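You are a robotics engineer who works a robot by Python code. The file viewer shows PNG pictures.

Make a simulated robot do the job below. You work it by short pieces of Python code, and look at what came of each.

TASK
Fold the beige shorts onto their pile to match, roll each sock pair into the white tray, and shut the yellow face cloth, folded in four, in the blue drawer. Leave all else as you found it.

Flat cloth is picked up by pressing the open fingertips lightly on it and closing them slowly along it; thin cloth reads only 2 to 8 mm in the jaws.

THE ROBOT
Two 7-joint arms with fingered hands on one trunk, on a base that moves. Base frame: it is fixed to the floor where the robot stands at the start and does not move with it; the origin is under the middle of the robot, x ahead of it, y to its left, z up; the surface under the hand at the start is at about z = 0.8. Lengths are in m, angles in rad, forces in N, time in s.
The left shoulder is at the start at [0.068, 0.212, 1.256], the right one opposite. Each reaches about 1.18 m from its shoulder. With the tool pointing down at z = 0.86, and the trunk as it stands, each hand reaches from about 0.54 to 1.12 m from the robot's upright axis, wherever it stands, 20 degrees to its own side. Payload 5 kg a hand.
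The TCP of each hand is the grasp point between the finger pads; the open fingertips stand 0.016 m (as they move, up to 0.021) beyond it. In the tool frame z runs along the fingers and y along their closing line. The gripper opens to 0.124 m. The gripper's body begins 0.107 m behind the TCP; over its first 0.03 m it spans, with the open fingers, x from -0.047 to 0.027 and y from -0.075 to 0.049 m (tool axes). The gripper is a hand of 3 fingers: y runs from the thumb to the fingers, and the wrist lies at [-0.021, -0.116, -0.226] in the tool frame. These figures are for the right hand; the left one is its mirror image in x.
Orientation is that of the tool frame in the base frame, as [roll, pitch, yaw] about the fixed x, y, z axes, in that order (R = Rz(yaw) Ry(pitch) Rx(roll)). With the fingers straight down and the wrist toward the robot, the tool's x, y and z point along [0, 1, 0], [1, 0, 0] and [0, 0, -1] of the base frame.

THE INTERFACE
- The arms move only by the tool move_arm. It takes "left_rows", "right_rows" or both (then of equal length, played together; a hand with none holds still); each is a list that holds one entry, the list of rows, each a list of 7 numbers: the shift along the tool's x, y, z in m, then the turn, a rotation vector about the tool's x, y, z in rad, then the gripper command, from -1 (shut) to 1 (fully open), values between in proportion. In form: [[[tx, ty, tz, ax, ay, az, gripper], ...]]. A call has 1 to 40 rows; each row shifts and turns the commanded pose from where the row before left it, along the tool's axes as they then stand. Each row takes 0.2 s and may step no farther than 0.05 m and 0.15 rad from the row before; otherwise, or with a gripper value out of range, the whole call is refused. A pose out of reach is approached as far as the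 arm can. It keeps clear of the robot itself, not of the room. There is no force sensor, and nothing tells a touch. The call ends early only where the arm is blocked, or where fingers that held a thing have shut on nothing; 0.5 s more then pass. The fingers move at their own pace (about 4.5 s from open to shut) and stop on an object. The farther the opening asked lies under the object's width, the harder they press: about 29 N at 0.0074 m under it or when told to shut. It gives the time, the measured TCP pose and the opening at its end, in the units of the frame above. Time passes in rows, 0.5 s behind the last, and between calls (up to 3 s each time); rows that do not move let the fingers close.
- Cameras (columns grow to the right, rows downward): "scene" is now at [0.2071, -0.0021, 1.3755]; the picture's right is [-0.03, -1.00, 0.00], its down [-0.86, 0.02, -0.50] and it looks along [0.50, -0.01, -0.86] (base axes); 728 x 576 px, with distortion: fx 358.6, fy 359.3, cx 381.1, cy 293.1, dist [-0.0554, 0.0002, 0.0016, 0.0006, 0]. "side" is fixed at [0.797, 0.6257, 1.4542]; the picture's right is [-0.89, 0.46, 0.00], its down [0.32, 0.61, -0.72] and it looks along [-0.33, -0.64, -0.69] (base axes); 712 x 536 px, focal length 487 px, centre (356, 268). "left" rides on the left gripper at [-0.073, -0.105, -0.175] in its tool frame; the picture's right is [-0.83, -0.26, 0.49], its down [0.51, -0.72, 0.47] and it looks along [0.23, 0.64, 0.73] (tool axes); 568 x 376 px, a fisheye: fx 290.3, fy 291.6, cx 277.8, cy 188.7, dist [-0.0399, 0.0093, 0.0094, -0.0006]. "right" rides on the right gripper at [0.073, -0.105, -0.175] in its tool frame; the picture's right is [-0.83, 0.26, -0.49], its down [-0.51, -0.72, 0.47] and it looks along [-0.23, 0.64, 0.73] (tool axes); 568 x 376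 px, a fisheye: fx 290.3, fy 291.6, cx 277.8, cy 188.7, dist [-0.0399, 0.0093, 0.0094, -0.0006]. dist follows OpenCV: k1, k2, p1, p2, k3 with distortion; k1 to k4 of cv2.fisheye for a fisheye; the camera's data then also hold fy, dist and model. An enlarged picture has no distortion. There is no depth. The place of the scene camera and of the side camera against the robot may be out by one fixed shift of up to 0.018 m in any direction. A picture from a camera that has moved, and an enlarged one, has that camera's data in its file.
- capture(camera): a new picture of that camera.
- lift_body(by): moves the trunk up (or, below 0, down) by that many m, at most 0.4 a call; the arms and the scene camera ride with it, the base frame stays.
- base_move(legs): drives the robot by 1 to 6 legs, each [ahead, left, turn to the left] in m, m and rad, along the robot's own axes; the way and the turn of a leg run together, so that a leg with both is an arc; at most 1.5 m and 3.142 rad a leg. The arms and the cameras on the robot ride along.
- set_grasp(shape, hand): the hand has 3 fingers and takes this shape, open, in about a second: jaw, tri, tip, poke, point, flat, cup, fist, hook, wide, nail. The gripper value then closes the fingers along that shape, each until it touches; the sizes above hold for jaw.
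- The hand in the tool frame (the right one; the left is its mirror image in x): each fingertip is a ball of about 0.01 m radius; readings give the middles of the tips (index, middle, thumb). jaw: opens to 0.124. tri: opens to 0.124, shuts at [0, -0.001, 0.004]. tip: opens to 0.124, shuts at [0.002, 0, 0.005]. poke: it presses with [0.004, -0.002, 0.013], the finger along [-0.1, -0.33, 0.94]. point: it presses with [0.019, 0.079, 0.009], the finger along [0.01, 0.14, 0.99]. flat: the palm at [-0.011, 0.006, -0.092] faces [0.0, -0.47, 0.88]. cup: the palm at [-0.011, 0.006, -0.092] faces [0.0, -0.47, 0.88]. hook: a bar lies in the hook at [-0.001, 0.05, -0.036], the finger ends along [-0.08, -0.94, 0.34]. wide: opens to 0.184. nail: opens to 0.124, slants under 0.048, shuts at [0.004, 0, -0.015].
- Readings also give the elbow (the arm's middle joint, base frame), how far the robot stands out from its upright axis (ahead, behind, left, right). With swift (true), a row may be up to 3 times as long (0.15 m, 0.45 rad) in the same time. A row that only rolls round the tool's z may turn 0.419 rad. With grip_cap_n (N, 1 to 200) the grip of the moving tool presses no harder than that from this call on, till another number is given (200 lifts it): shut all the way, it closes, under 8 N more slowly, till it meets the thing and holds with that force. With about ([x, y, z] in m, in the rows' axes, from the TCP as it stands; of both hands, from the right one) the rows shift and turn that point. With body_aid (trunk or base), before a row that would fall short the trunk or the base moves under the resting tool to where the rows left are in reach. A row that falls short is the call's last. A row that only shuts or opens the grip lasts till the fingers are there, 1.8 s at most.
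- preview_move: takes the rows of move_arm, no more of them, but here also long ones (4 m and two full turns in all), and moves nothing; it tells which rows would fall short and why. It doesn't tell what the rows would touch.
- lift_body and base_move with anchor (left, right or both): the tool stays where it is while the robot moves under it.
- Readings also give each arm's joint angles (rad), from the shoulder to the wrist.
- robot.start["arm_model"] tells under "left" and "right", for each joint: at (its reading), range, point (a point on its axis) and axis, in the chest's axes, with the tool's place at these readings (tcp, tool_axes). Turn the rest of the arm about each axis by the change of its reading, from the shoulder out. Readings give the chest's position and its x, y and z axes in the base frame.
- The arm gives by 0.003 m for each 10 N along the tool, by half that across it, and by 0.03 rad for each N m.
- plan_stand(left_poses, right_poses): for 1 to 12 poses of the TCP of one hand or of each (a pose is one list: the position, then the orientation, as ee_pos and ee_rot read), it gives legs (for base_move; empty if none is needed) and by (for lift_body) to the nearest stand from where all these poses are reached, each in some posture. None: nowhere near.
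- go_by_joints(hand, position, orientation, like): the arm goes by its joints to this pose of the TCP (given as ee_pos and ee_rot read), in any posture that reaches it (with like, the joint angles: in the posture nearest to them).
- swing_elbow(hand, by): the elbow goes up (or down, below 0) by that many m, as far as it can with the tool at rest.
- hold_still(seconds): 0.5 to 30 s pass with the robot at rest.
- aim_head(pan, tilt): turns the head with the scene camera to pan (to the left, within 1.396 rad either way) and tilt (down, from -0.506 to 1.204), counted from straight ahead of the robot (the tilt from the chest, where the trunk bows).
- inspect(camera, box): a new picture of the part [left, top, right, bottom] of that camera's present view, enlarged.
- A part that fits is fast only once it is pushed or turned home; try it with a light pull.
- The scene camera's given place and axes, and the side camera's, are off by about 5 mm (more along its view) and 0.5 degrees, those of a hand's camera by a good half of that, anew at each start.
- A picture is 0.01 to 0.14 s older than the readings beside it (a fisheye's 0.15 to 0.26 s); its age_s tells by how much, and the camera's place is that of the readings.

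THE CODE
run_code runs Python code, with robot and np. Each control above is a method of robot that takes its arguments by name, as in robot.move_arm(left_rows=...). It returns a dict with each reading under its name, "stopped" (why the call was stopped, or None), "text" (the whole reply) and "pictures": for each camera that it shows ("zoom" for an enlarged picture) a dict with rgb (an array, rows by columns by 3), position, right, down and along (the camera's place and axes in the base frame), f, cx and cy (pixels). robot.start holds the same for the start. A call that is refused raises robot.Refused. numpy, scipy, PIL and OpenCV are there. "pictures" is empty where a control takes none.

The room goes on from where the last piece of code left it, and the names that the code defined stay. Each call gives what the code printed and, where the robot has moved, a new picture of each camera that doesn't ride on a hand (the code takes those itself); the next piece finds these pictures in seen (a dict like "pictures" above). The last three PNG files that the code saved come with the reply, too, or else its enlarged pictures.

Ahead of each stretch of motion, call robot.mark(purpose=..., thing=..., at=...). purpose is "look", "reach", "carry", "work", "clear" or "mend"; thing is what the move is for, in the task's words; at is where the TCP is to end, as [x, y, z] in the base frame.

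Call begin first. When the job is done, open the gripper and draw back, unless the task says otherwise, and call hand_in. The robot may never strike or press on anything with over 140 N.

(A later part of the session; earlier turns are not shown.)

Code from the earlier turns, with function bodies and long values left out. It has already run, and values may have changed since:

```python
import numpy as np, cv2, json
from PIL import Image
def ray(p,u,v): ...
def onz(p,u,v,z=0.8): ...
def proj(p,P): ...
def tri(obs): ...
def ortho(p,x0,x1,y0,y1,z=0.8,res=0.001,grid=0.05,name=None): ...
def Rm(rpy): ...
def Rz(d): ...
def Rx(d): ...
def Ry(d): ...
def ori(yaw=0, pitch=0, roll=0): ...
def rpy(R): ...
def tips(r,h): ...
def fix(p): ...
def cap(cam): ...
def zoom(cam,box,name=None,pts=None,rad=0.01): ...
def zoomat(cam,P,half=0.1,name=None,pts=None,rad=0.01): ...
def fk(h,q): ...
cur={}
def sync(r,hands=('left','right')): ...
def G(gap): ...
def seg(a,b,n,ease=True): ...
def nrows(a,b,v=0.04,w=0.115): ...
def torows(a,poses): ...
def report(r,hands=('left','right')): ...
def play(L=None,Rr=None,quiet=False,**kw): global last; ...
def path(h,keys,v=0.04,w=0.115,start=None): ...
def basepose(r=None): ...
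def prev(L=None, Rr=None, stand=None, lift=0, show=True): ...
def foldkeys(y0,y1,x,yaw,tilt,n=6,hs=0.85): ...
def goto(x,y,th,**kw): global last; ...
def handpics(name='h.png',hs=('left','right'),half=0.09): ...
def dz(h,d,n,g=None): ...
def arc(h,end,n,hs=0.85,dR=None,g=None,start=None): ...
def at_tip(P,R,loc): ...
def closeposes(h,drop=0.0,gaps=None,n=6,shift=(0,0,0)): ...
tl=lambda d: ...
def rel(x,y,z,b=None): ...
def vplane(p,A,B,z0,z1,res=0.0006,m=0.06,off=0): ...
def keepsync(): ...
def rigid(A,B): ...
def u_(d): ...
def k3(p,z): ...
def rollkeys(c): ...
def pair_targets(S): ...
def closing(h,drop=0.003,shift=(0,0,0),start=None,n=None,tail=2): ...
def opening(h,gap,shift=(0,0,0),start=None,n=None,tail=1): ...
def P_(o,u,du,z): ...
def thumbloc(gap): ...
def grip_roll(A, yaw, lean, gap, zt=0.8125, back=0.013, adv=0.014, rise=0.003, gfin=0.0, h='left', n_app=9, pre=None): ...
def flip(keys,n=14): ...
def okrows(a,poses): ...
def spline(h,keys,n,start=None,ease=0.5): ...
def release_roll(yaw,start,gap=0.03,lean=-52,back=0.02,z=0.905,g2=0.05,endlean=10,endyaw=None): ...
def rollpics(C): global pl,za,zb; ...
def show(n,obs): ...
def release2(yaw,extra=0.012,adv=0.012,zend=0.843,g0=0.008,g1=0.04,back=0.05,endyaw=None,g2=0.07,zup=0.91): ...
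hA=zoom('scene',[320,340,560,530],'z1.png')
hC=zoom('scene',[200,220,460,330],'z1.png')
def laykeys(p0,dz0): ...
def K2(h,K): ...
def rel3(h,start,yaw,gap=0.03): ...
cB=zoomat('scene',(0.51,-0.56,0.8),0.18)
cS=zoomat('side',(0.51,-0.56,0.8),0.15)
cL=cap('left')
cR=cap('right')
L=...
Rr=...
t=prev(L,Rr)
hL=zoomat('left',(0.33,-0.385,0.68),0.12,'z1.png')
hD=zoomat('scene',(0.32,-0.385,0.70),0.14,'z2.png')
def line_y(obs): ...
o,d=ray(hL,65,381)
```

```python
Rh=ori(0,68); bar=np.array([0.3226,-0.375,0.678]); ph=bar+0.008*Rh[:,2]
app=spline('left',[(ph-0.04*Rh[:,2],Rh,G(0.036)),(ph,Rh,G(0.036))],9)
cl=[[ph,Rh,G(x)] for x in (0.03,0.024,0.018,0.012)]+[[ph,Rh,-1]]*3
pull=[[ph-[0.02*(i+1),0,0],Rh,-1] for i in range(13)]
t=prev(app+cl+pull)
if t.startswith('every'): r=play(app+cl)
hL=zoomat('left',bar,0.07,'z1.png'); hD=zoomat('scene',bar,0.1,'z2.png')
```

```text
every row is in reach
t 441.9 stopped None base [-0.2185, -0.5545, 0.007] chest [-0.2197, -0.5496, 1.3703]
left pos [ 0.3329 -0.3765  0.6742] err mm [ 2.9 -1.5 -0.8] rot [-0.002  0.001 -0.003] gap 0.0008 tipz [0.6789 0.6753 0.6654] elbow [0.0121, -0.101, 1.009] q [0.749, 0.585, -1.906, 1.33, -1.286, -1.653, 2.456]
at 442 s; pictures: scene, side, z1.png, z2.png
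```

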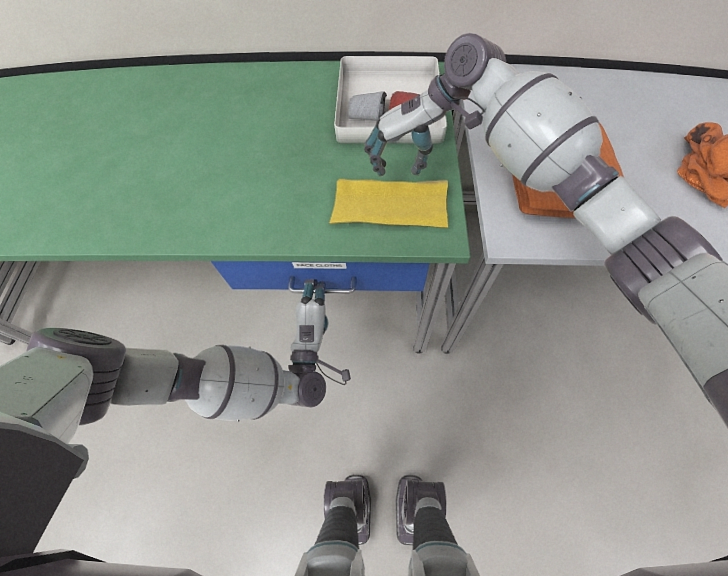

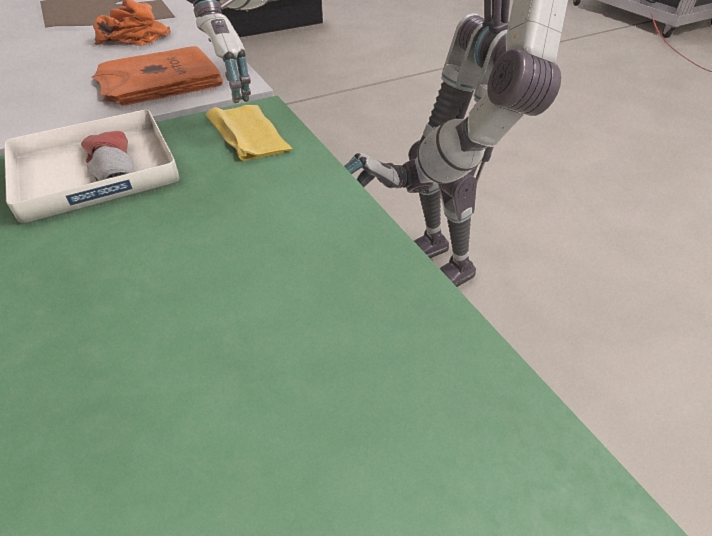

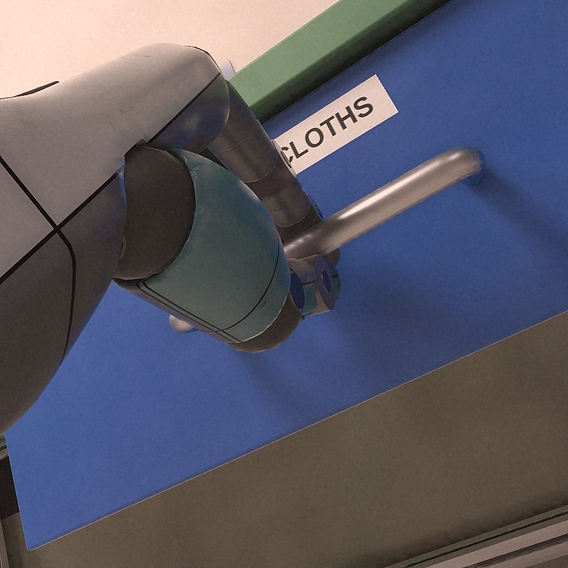

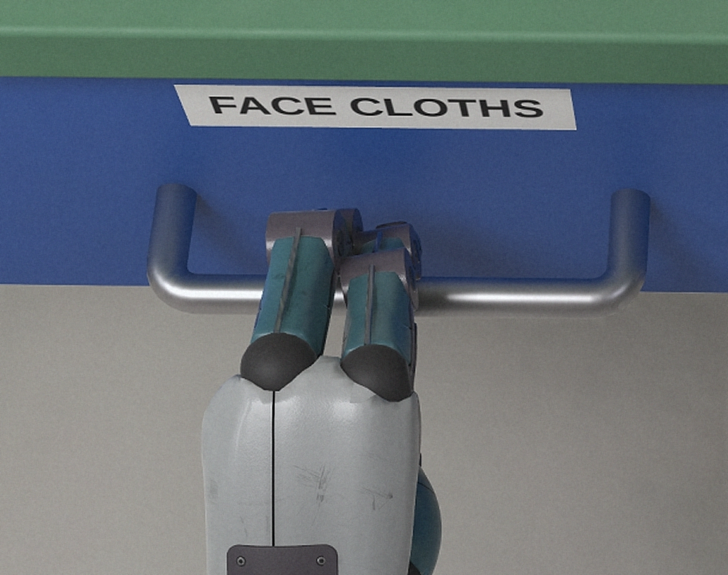

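```python
robot.mark(purpose='work',thing='open the blue drawer',at=[float(ph[0]-0.24),float(ph[1]),float(ph[2])])
d=np.cumsum([0.004,0.006,0.008,0.011,0.014,0.017,0.02,0.02,0.02,0.02,0.02,0.015,0.01])
r=play([[ph-[x,0,0],Rh,-1] for x in d])
hD=zoomat('scene',(0.26,-0.385,0.70),0.27,'z2.png'); print(d[-1])
```

```text
t 445.0 stopped None base [-0.2185, -0.5545, 0.007] chest [-0.2208, -0.5495, 1.3704]
left pos [ 0.1472 -0.375   0.6748] err mm [ 2.2  0.  -0.2] rot [-0.004 -0.002  0.   ] gap 0.0 tipz [0.6771 0.6724 0.6671] elbow [-0.1171, -0.0621, 0.984] q [0.415, 0.686, -1.73, 1.501, -1.581, -1.742, 2.33]
0.185
at 445 s; pictures: scene, side, z2.png
```

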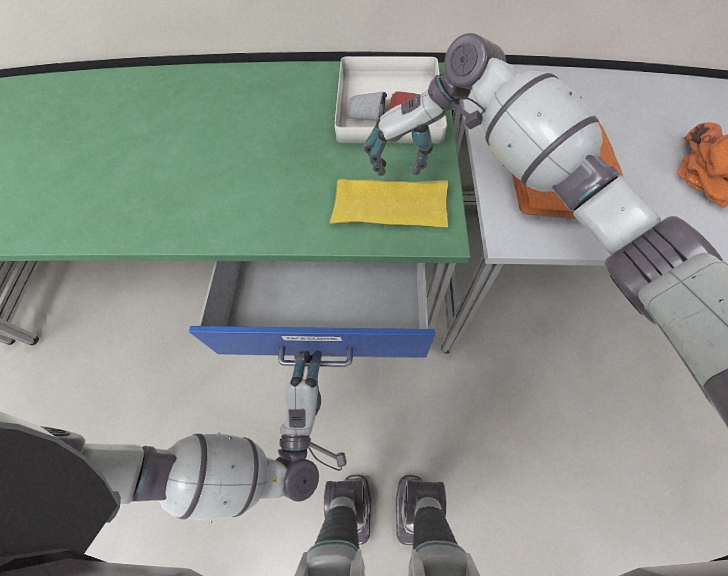

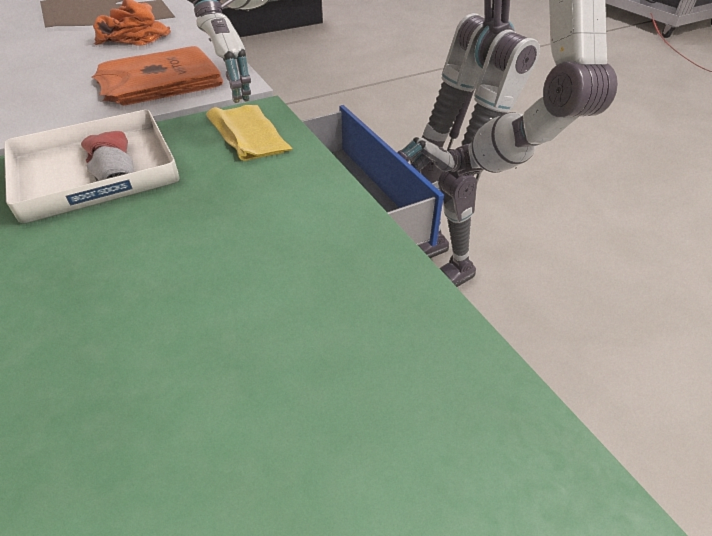

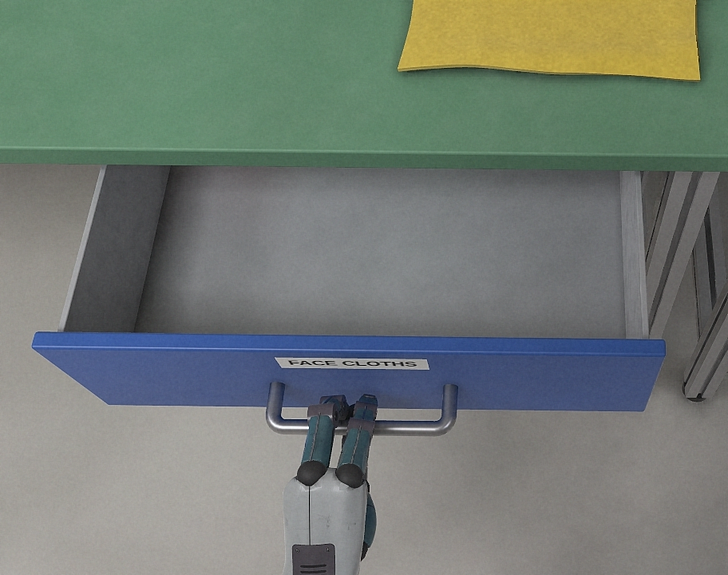

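```python
d=0.185+np.cumsum([0.006,0.009,0.009,0.009,0.009,0.008,0.006,0.004])
L=[[ph-[x,0,0],Rh,-1] for x in d]
p2=np.array([0.503,-0.571,0.817]); R2o=ori(88.5,1)
Rr=spline('right',[(p2+[0,0,0.03],R2o,G(0.056)),(p2,R2o,G(0.056))],9)
L+= [L[-1]]*(len(Rr)-len(L))
t=prev(L,Rr)
robot.mark(purpose='reach',thing='yellow face cloth, folded in half',at=[float(x) for x in p2])
if t.startswith('every'): r=play(L,Rr)
dS=zoomat('scene',(0.24,-0.385,0.70),0.27,'z2.png'); dD=zoomat('side',(0.2,-0.4,0.7),0.2,'z1.png'); handpics('h.png',('right',),half=0.12)
```

```text
every row is in reach
t 447.1 stopped None base [-0.2185, -0.5545, 0.007] chest [-0.2203, -0.5493, 1.37]
left pos [ 0.0875 -0.3751  0.6741] err mm [ 2.5 -0.1 -0.9] rot [ 0.    -0.004  0.   ] gap 0.0 tipz [0.6764 0.672  0.6664] elbow [-0.1659, -0.057, 0.9789] q [0.284, 0.7, -1.653, 1.518, -1.689, -1.756, 2.307]
right pos [ 0.5043 -0.5702  0.8195] err mm [1.3 0.8 2.5] rot [ 0.003 -0.005 -0.002] gap 0.0552 tipz [0.8158 0.8147 0.8146] elbow [0.1329, -0.905, 1.0521] q [0.935, 0.365, -0.817, 1.23, 1.318, -1.251, -1.068]
at 447 s; pictures: scene, side, z2.png, z1.png, h.png
```

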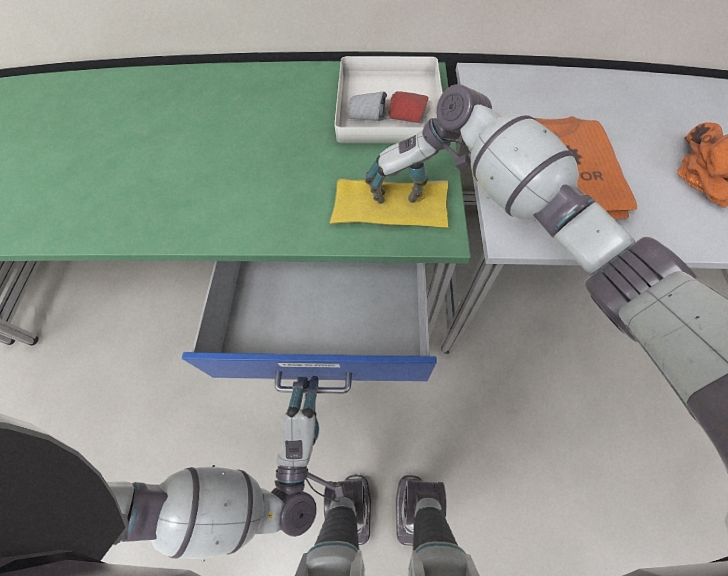

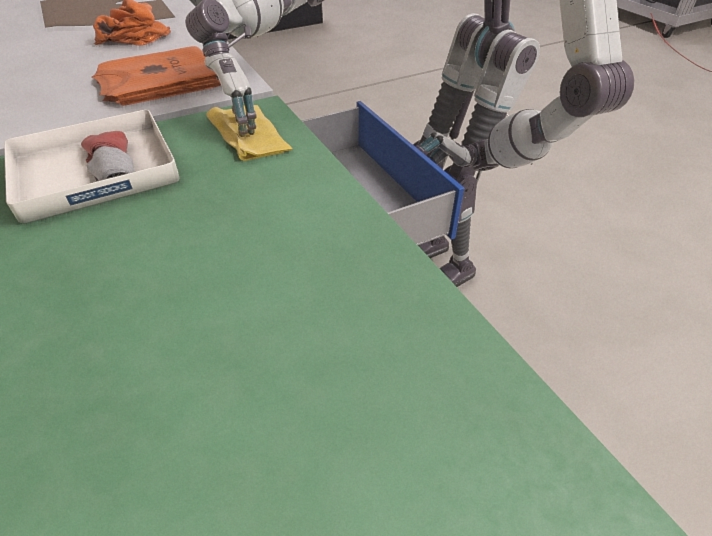

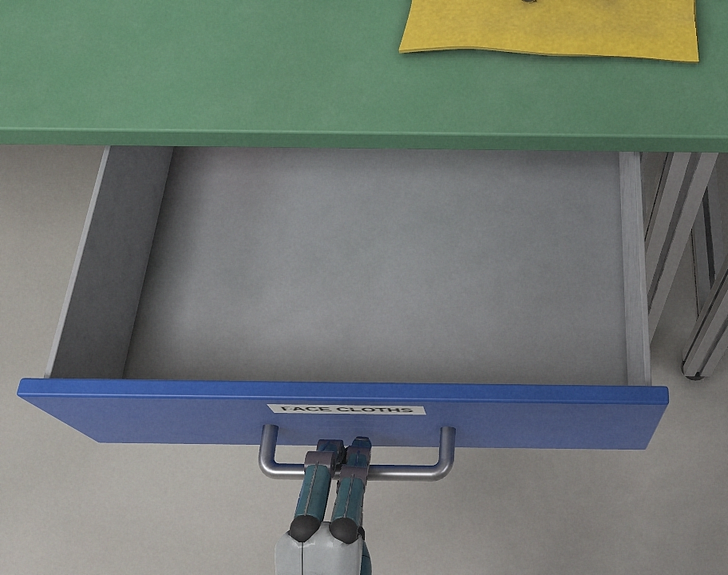

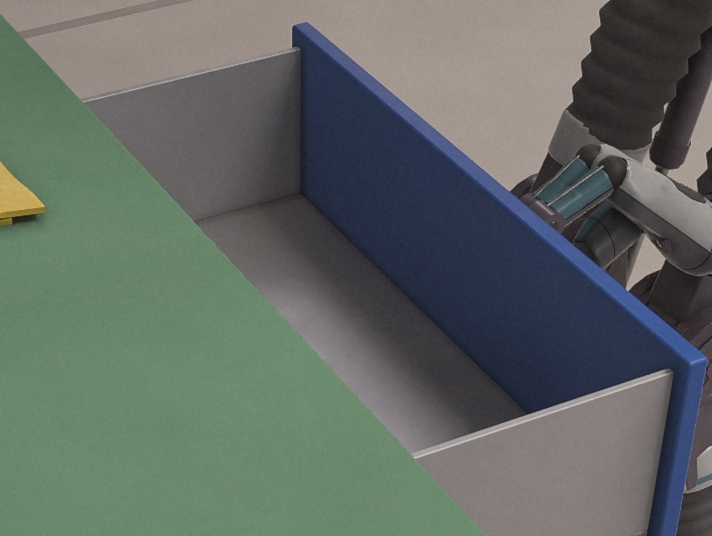

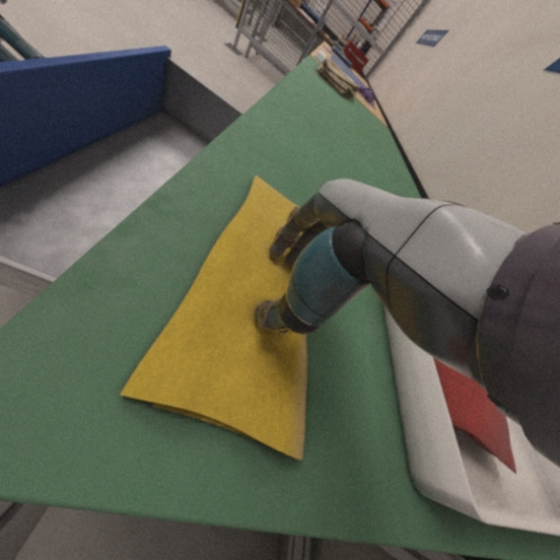

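```python
print('panel top R back',tri([(dS,668,388),(dD,294,28)])); print('panel top L back',tri([(dS,22,379),(dD,690,362)]))
print('wall top R',tri([(dS,648,385),(dD,300,48)]))
o,d=ray(dD,302,193)
for y in (-0.62,-0.63,-0.64): print(o+d*(y-o[1])/d[1])
for z in (0.61,0.62,0.63): print(z,onz(dS,150,260,z),onz(dS,624,260,z))
robot.mark(purpose='work',thing='fold the yellow face cloth in four',at=[0.503,-0.545,0.97])
r=play(None,closing('right',0.002,0.024*u_(88.5)))
zoomat('side',(0.51,-0.55,0.82),0.11,'z1.png'); zoomat('scene',(0.5,-0.55,0.82),0.13,'z2.png'); handpics('h.png',('right',),half=0.09)
```

```text
panel top R back (array([ 0.1236, -0.6492,  0.7663]), [0.0012003572602871456, 0.0012003572602873047])
panel top L back (array([ 0.1252, -0.1171,  0.7682]), [0.0031832736741854123, 0.003183273674185442])
wall top R (array([ 0.1278, -0.6334,  0.7574]), [0.0024221715225050465, 0.002422171522504918])
[ 0.1299 -0.62    0.6333]
[ 0.1245 -0.63    0.6269]
[ 0.1192 -0.64    0.6204]
0.61 [ 0.3092 -0.1293  0.61  ] [ 0.3131 -0.6362  0.61  ]
0.62 [ 0.3045 -0.1339  0.62  ] [ 0.3084 -0.635   0.62  ]
0.63 [ 0.2999 -0.1386  0.63  ] [ 0.3038 -0.6339  0.63  ]
t 449.8 stopped None base [-0.2185, -0.5545, 0.007] chest [-0.2202, -0.5493, 1.37]
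right pos [ 0.5048 -0.5462  0.8192] err mm [1.2 0.8 4.2] rot [ 0.005 -0.005 -0.001] gap 0.01 tipz [0.814  0.8152 0.8174] elbow [0.1379, -0.8899, 1.05] q [0.942, 0.332, -0.827, 1.218, 1.299, -1.241, -1.051]
at 450 s; pictures: scene, side, z1.png, z2.png, h.png
```

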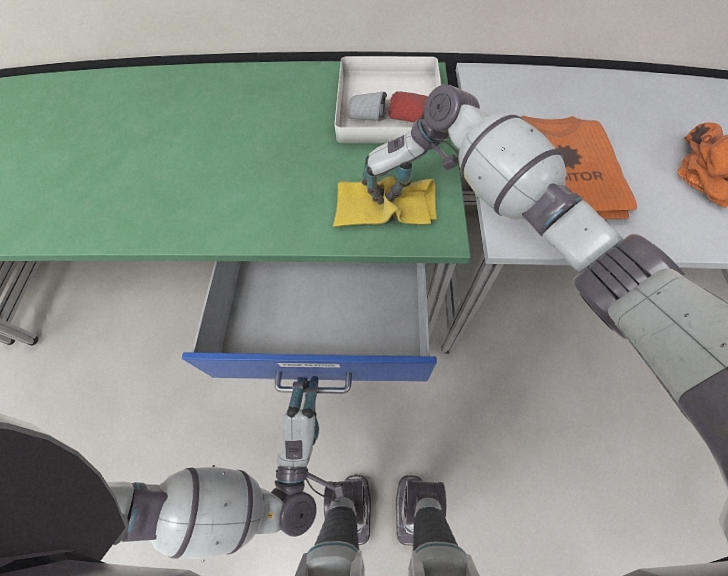

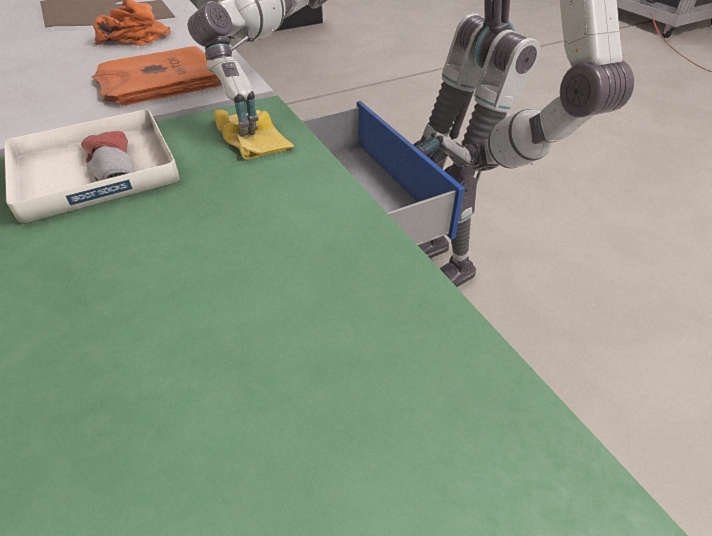

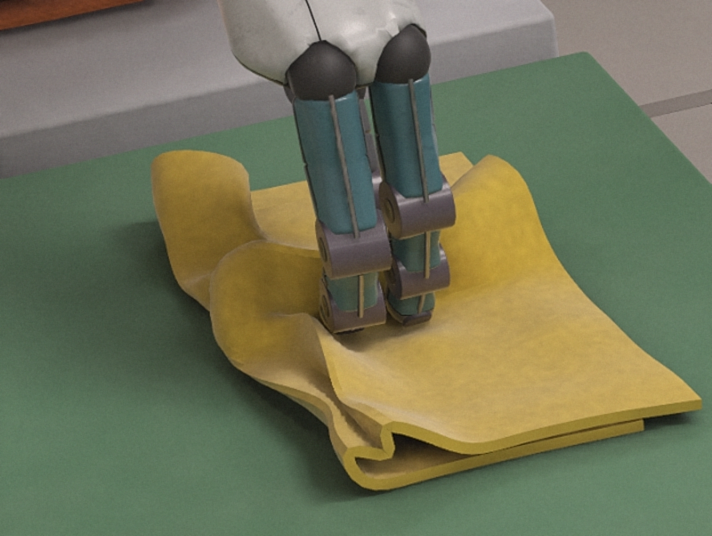

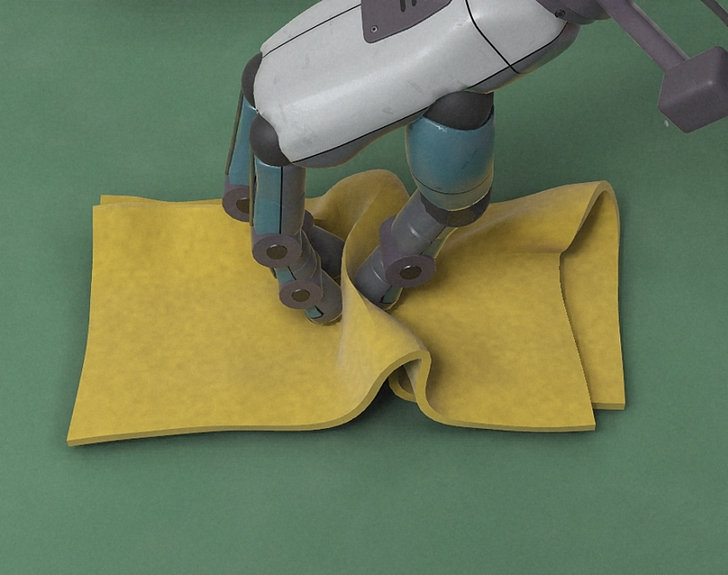

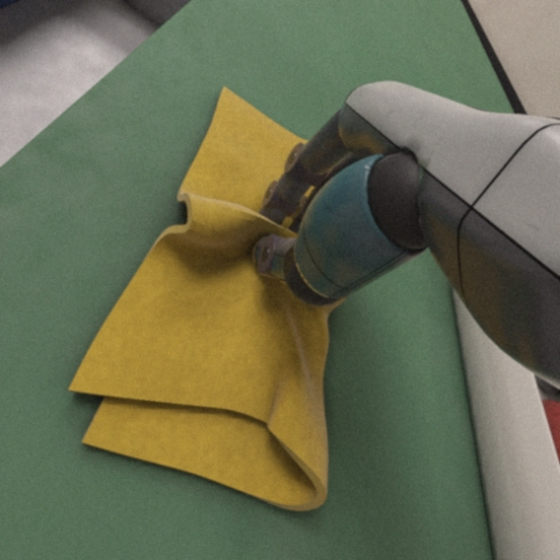

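```python
c=cur['right']
r=play(None,spline('right',[(k3(c[0][:2],0.85),None,-1)],6))
zoomat('side',(0.51,-0.55,0.83),0.10,'z1.png'); zoomat('scene',(0.5,-0.55,0.83),0.12,'z2.png'); handpics('h.png',('right',),half=0.1)
```

```text
t 452.1 stopped None base [-0.2185, -0.5545, 0.007] chest [-0.2201, -0.5492, 1.3703]
right pos [ 0.5034 -0.5467  0.8503] err mm [-0.2  0.3  0.3] rot [ 0.003 -0.004 -0.001] gap 0.0056 tipz [0.8452 0.846  0.8488] elbow [0.1429, -0.9, 1.061] q [0.965, 0.356, -0.836, 1.274, 1.312, -1.265, -0.998]
at 452 s; pictures: scene, side, z1.png, z2.png, h.png
```

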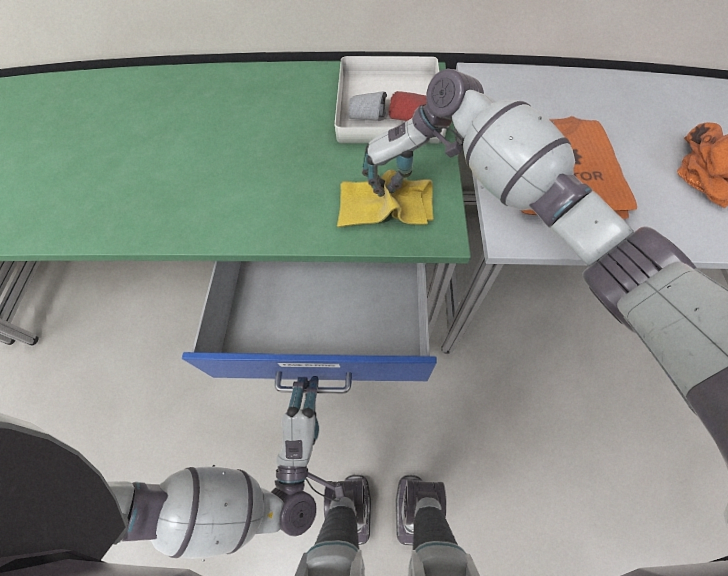

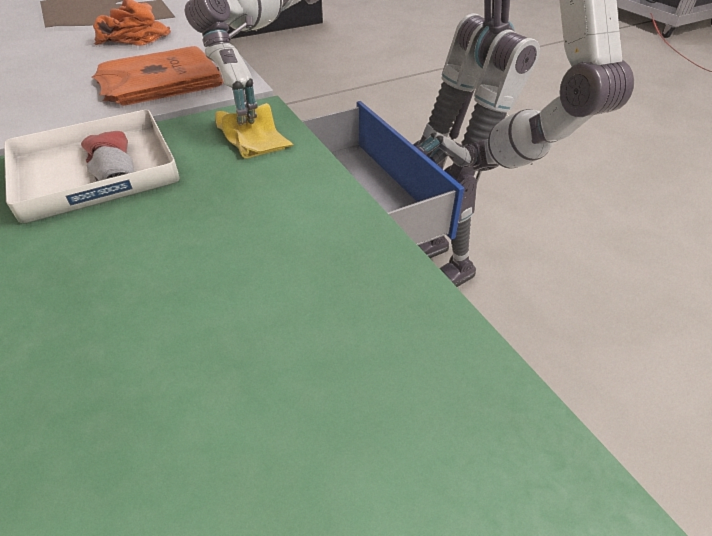

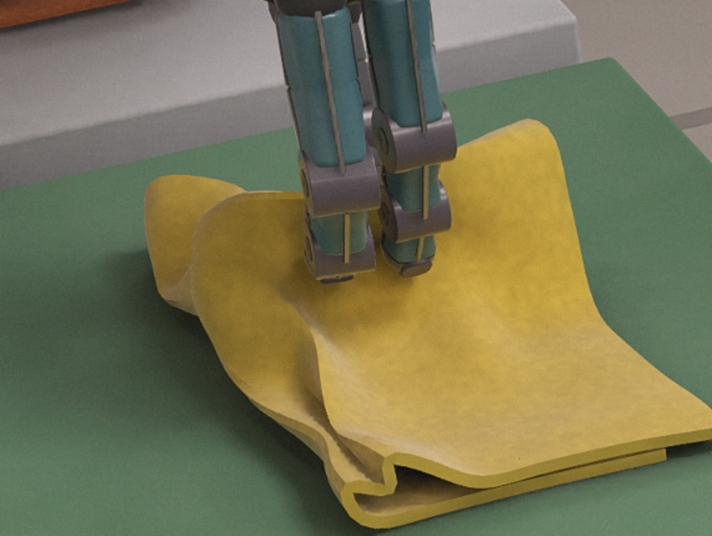

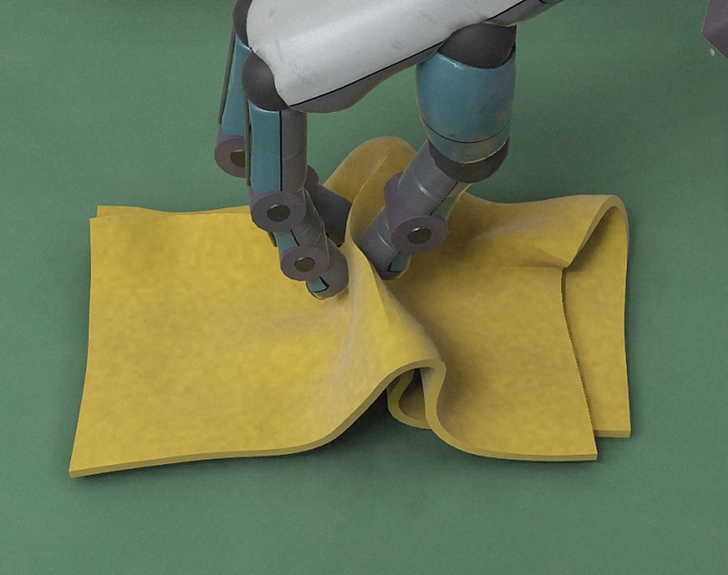

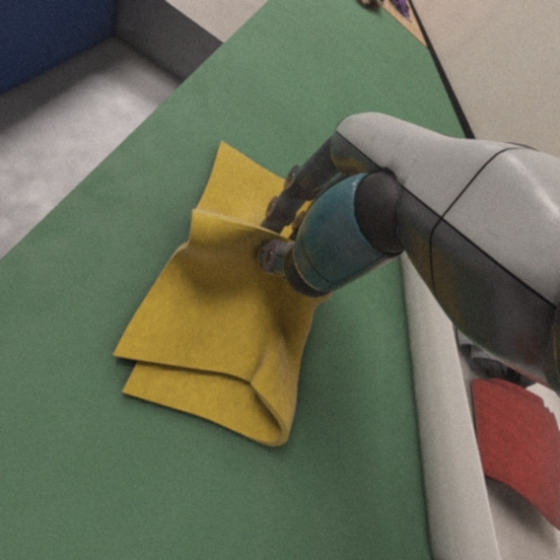

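```python
r=play(None,spline('right',[(k3(c[0][:2],0.96),None,-1)],12))
zoomat('side',(0.51,-0.55,0.89),0.12,'z1.png'); zoomat('scene',(0.5,-0.55,0.89),0.14,'z2.png'); handpics('h.png',('right',),half=0.14)
```

```text
t 455.3 stopped None base [-0.2185, -0.5545, 0.007] chest [-0.2199, -0.5492, 1.3703]
right pos [ 0.5032 -0.5467  0.9602] err mm [-0.4  0.3  0.2] rot [ 0.003 -0.004 -0.003] gap 0.0056 tipz [0.9551 0.9559 0.9587] elbow [0.1632, -0.9159, 1.0941] q [1.047, 0.387, -0.799, 1.408, 1.337, -1.384, -0.855]
at 456 s; pictures: scene, side, z1.png, z2.png, h.png
```

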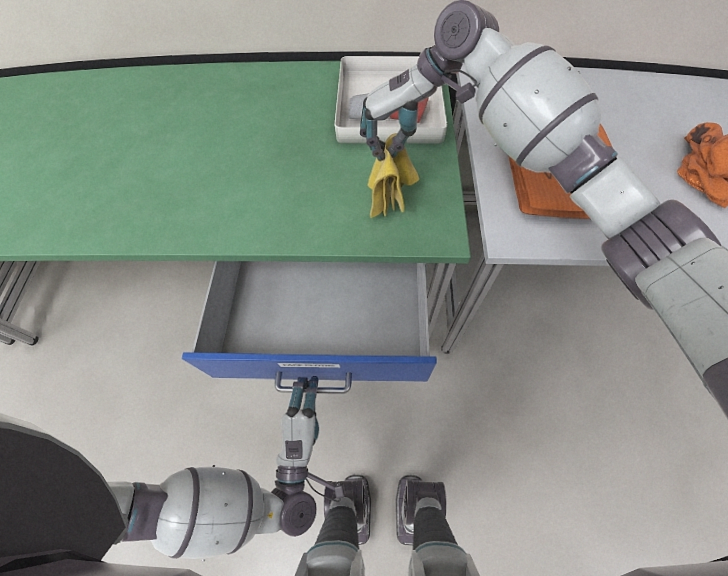

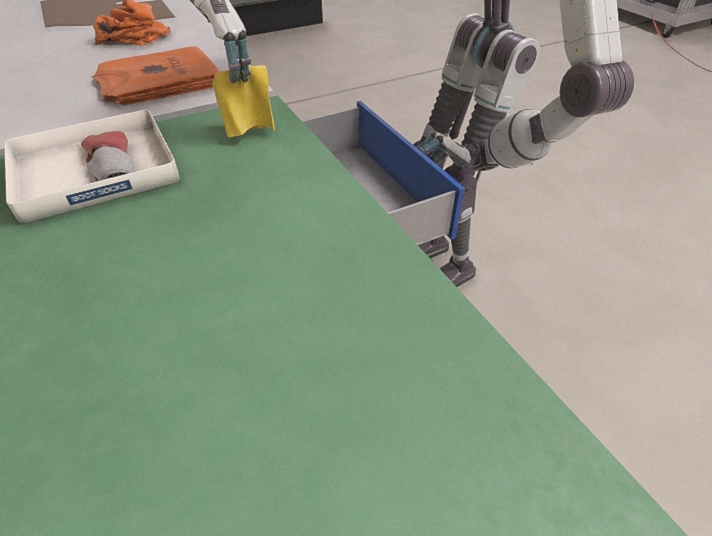

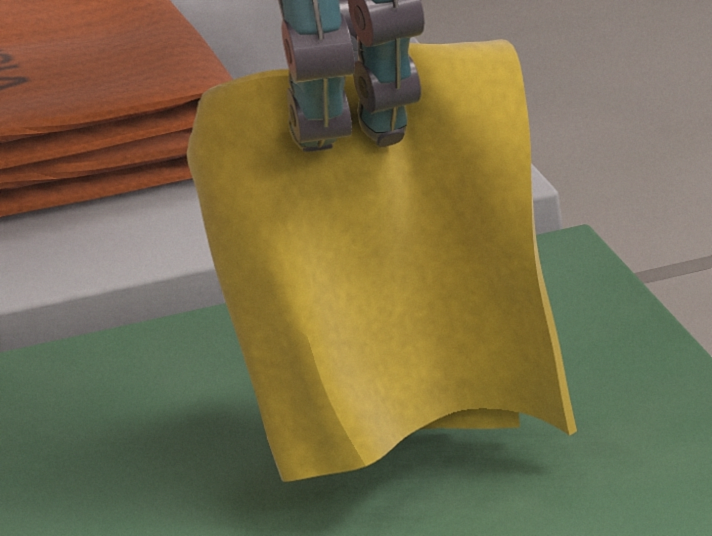

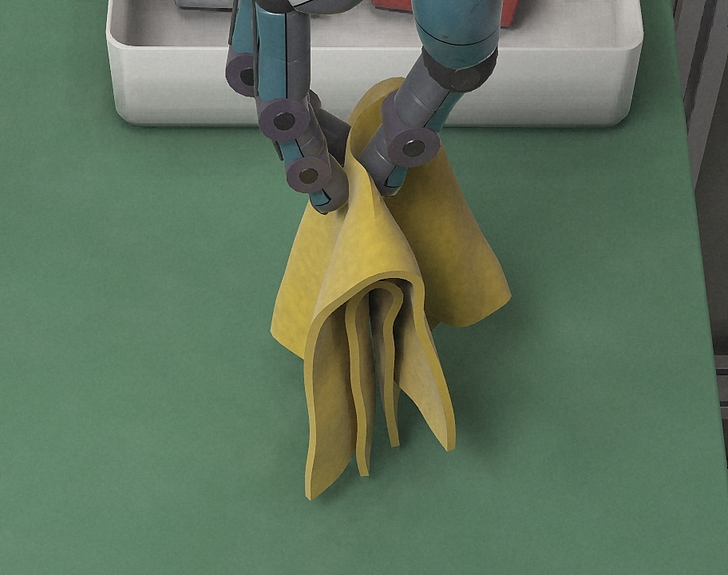

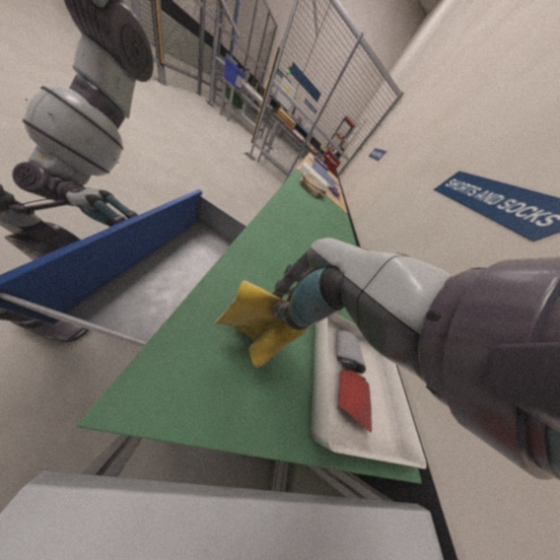

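```python
robot.mark(purpose='carry',thing='yellow face cloth into the blue drawer',at=[0.238,-0.33,0.662])
Rr=spline('right',[(np.array([0.38,-0.535,0.968]),ori(89,-8),-1),(np.array([0.262,-0.515,0.935]),ori(90,-24),-1),(np.array([0.238,-0.50,0.86]),ori(90,-38),-1),(np.array([0.238,-0.495,0.785]),ori(90,-46),-1)],22)
R3=spline('right',[(np.array([0.238,-0.45,0.74]),ori(90,-50),-1),(np.array([0.238,-0.38,0.70]),ori(90,-50),-1),(np.array([0.238,-0.32,0.662]),ori(90,-50),-1)],14,start=Rr[-1])
t=prev(None,Rr+R3)
if t.startswith('every'): r=play(None,Rr)
C=np.array([0.238,-0.53,0.72])
zD_=zoomat('side',C,0.13,'z1.png'); zS_=zoomat('scene',C,0.14,'z2.png'); zR_=cap('right'); Image.fromarray(zR_['rgb']).save('h.png')
```

```text
every row is in reach
t 460.8 stopped None base [-0.2185, -0.5545, 0.007] chest [-0.2199, -0.549, 1.3703]
right pos [ 0.238  -0.4946  0.7852] err mm [0.  0.4 0.2] rot [-0.004 -0.003 -0.001] gap 0.0048 tipz [0.7728 0.7741 0.7908] elbow [0.1371, -0.8381, 1.0329] q [0.951, 0.239, -1.381, 1.677, 0.764, -1.765, -0.223]
at 461 s; pictures: scene, side, z1.png, z2.png, h.png
```

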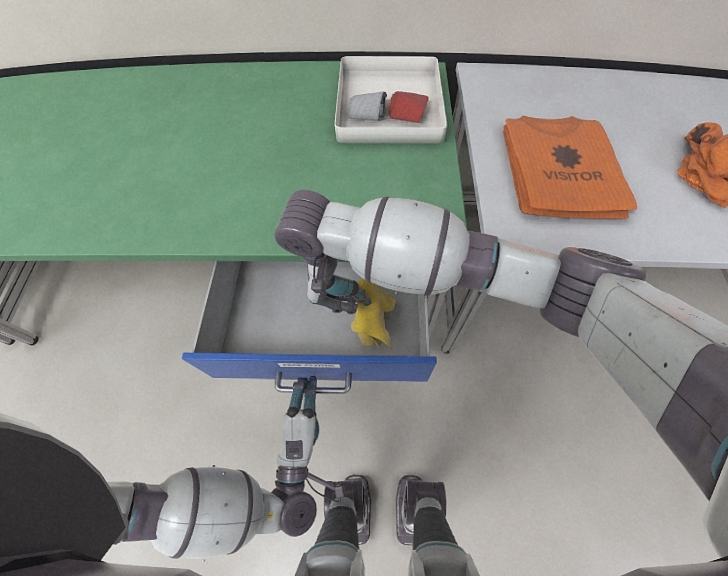

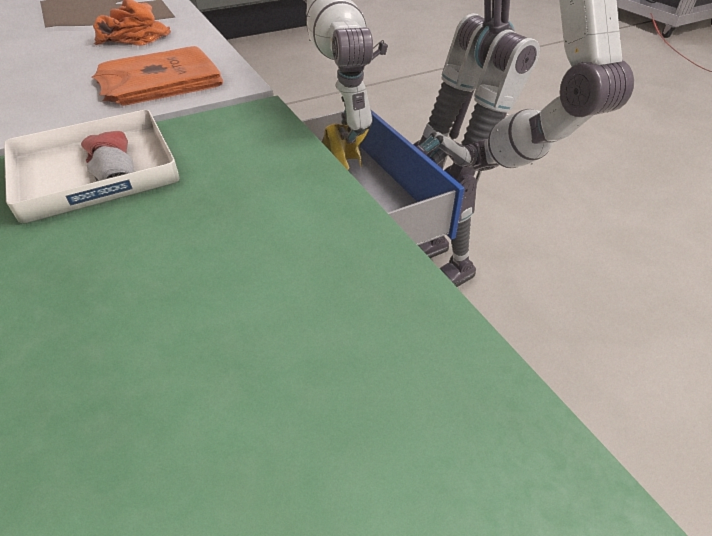

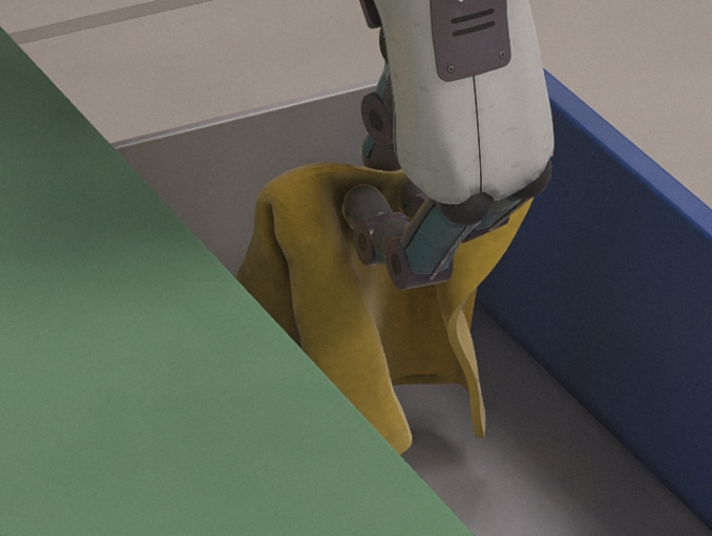

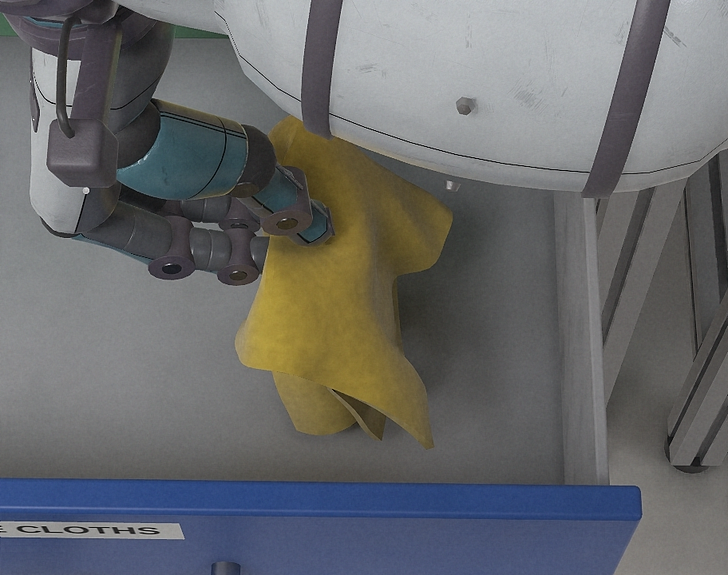

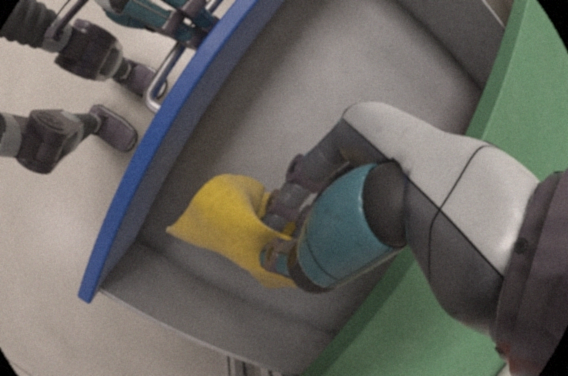

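```python
Rr=spline('right',[(np.array([0.238,-0.53,0.778]),ori(90,2),-1)],9)
t=prev(None,Rr)
if t.startswith('every'): r=play(None,Rr)
C=np.array([0.238,-0.53,0.70])
zD_=zoomat('side',C,0.12,'z1.png'); zS_=zoomat('scene',C,0.13,'z2.png'); zR_=zoomat('right',C,0.13,'z3.png')
```

```text
every row is in reach
t 464.2 stopped None base [-0.2185, -0.5545, 0.007] chest [-0.2201, -0.5493, 1.3703]
right pos [ 0.2377 -0.5302  0.7785] err mm [-0.3 -0.2  0.5] rot [-0.002  0.002 -0.004] gap 0.004 tipz [0.7739 0.7746 0.7765] elbow [0.0121, -1.0209, 1.0232] q [0.682, 0.641, -1.068, 1.894, 1.129, -1.007, -0.644]
at 465 s; pictures: scene, side, z1.png, z2.png, z3.png
```

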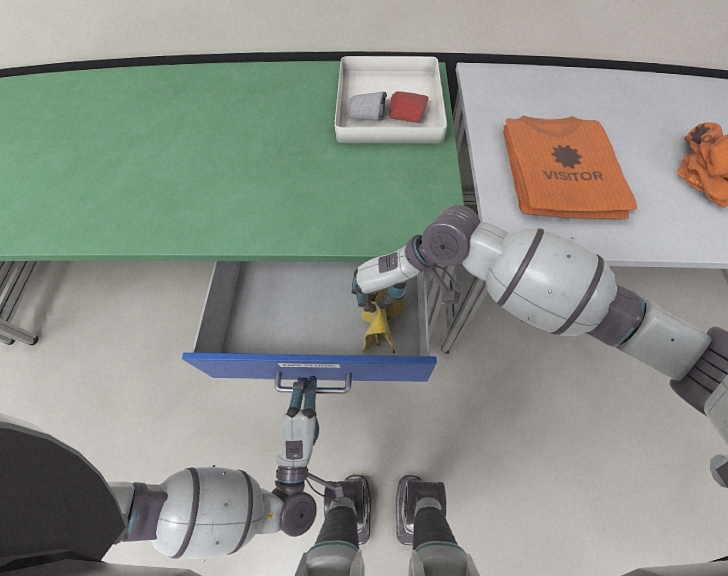

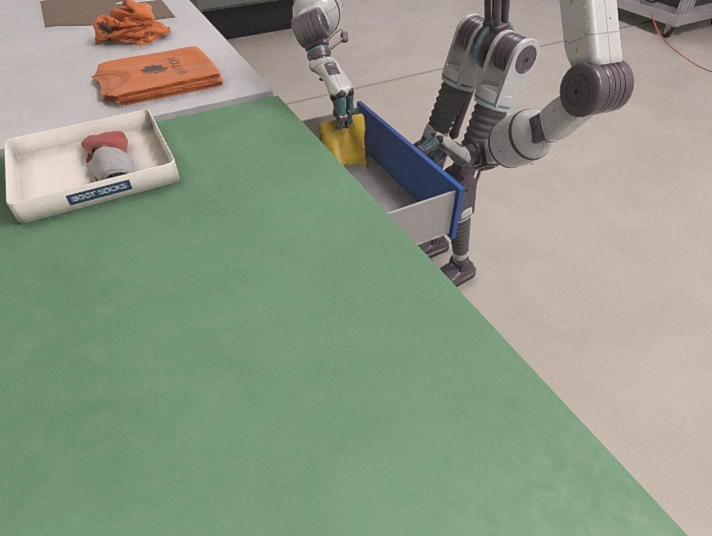

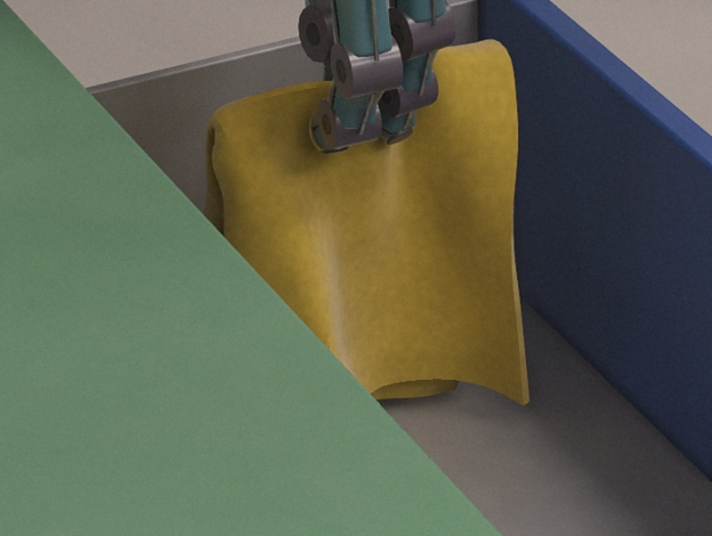

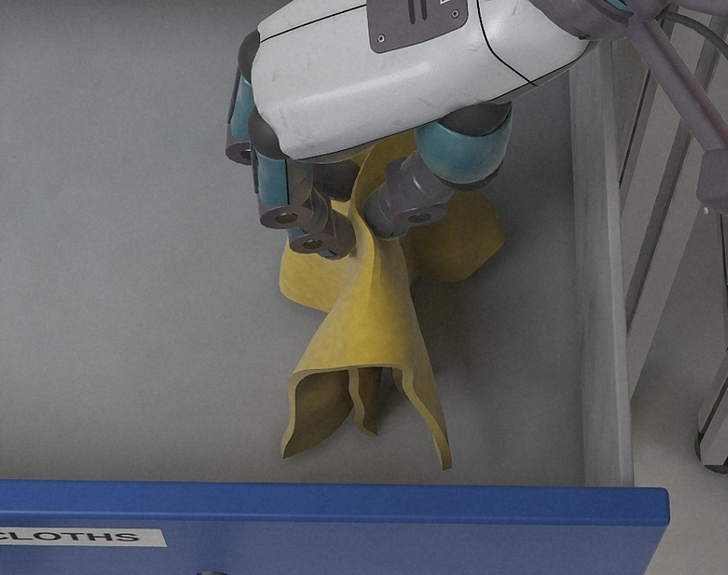

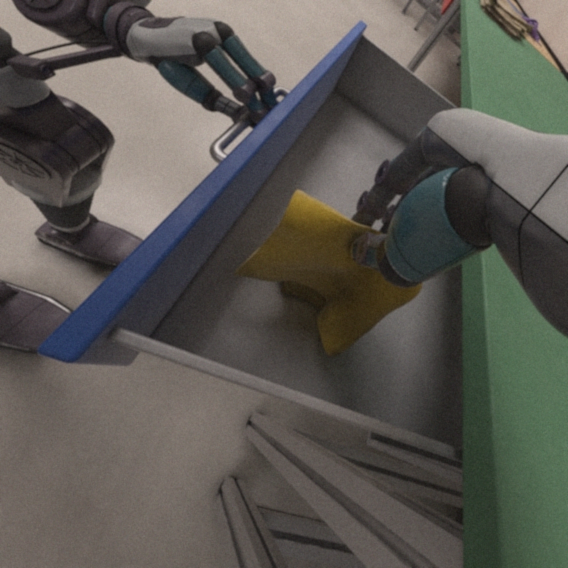

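```python
print('outer L near',tri([(zS_,284,458),(zD_,528,403)]))
print('inner L near',tri([(zS_,377,436),(zD_,458,385)]))
print('outer R near',tri([(zS_,447,470),(zR_,237,273)]))
print('R far',tri([(zS_,504,243),(zR_,329,354)]),tri([(zS_,465,281),(zR_,329,354)]))
print('fold near top',tri([(zS_,350,367),(zR_,300,192),(zD_,495,42)]))
print('inner?',tri([(zS_,377,436),(zR_,281,290)]))
print('floor corner',tri([(zR_,336,92),(dD,0,0)]) if False else '')
o,d=ray(zR_,336,92); print([np.round(o+d*(y-o[1])/d[1],3) for y in (-0.132,-0.137)])
o,d=ray(zR_,148,336); print([np.round(o+d*(z-o[2])/d[2],3) for z in (0.62,0.63)])
for z in (0.64,0.66): print(z,onz(zS_,280,285,z),onz(zS_,330,312,z),onz(zS_,504,243,z))
```

```text
outer L near (array([ 0.1763, -0.4892,  0.6384]), [0.0017228449350928457, 0.0017228449350928582])
inner L near (array([ 0.19  , -0.5323,  0.6283]), [0.0026530898265819864, 0.002653089826581988])
outer R near (array([ 0.1579, -0.5658,  0.6831]), [0.0006939879030842686, 0.0006939879030842317])
R far (array([ 0.2768, -0.5946,  0.664 ]), [0.0010210801561720284, 0.0010210801561719282]) (array([ 0.3111, -0.5793,  0.5559]), [0.0064275499507197255, 0.00642754995071974])
fold near top (array([ 0.1685, -0.5264,  0.7897]), [0.003369611921247799, 0.0013947748607313476, 0.0037901513975289397])
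inner? (array([ 0.2152, -0.5322,  0.5665]), [0.002449326387205669, 0.0024493263872056295])
floor corner 
[array([ 0.129, -0.132,  0.624]), array([ 0.13 , -0.137,  0.627])]
[array([ 0.119, -0.628,  0.62 ]), array([ 0.121, -0.628,  0.63 ])]
0.64 [ 0.2653 -0.4856  0.64  ] [ 0.2512 -0.5105  0.64  ] [ 0.2888 -0.5961  0.64  ]
0.66 [ 0.2568 -0.4869  0.66  ] [ 0.243  -0.5111  0.66  ] [ 0.2797 -0.5947  0.66  ]
at 465 s; pictures: none, as the robot has not moved
```

```python
Rr=spline('right',[(np.array([0.238,-0.512,0.762]),ori(90,3),-1),(np.array([0.238,-0.475,0.753]),ori(90,2),-1),(np.array([0.238,-0.44,0.746]),ori(90,-2),-1)],11)
t=prev(None,Rr)
if t.startswith('every'): r=play(None,Rr)
C=np.array([0.238,-0.47,0.68])
zD_=zoomat('side',C,0.12,'z1.png'); zS_=zoomat('scene',C,0.13,'z2.png'); zR_=zoomat('right',C,0.13,'z3.png')
```

```text
every row is in reach
t 467.6 stopped None base [-0.2185, -0.5545, 0.007] chest [-0.2202, -0.5494, 1.3703]
right pos [ 0.238  -0.44    0.7456] err mm [ 0.  -0.  -0.4] rot [0.003 0.    0.001] gap 0.004 tipz [0.7402 0.741  0.7441] elbow [0.0409, -0.9342, 0.99] q [0.71, 0.442, -1.143, 1.768, 0.963, -1.058, -0.539]
at 468 s; pictures: scene, side, z1.png, z2.png, z3.png
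```

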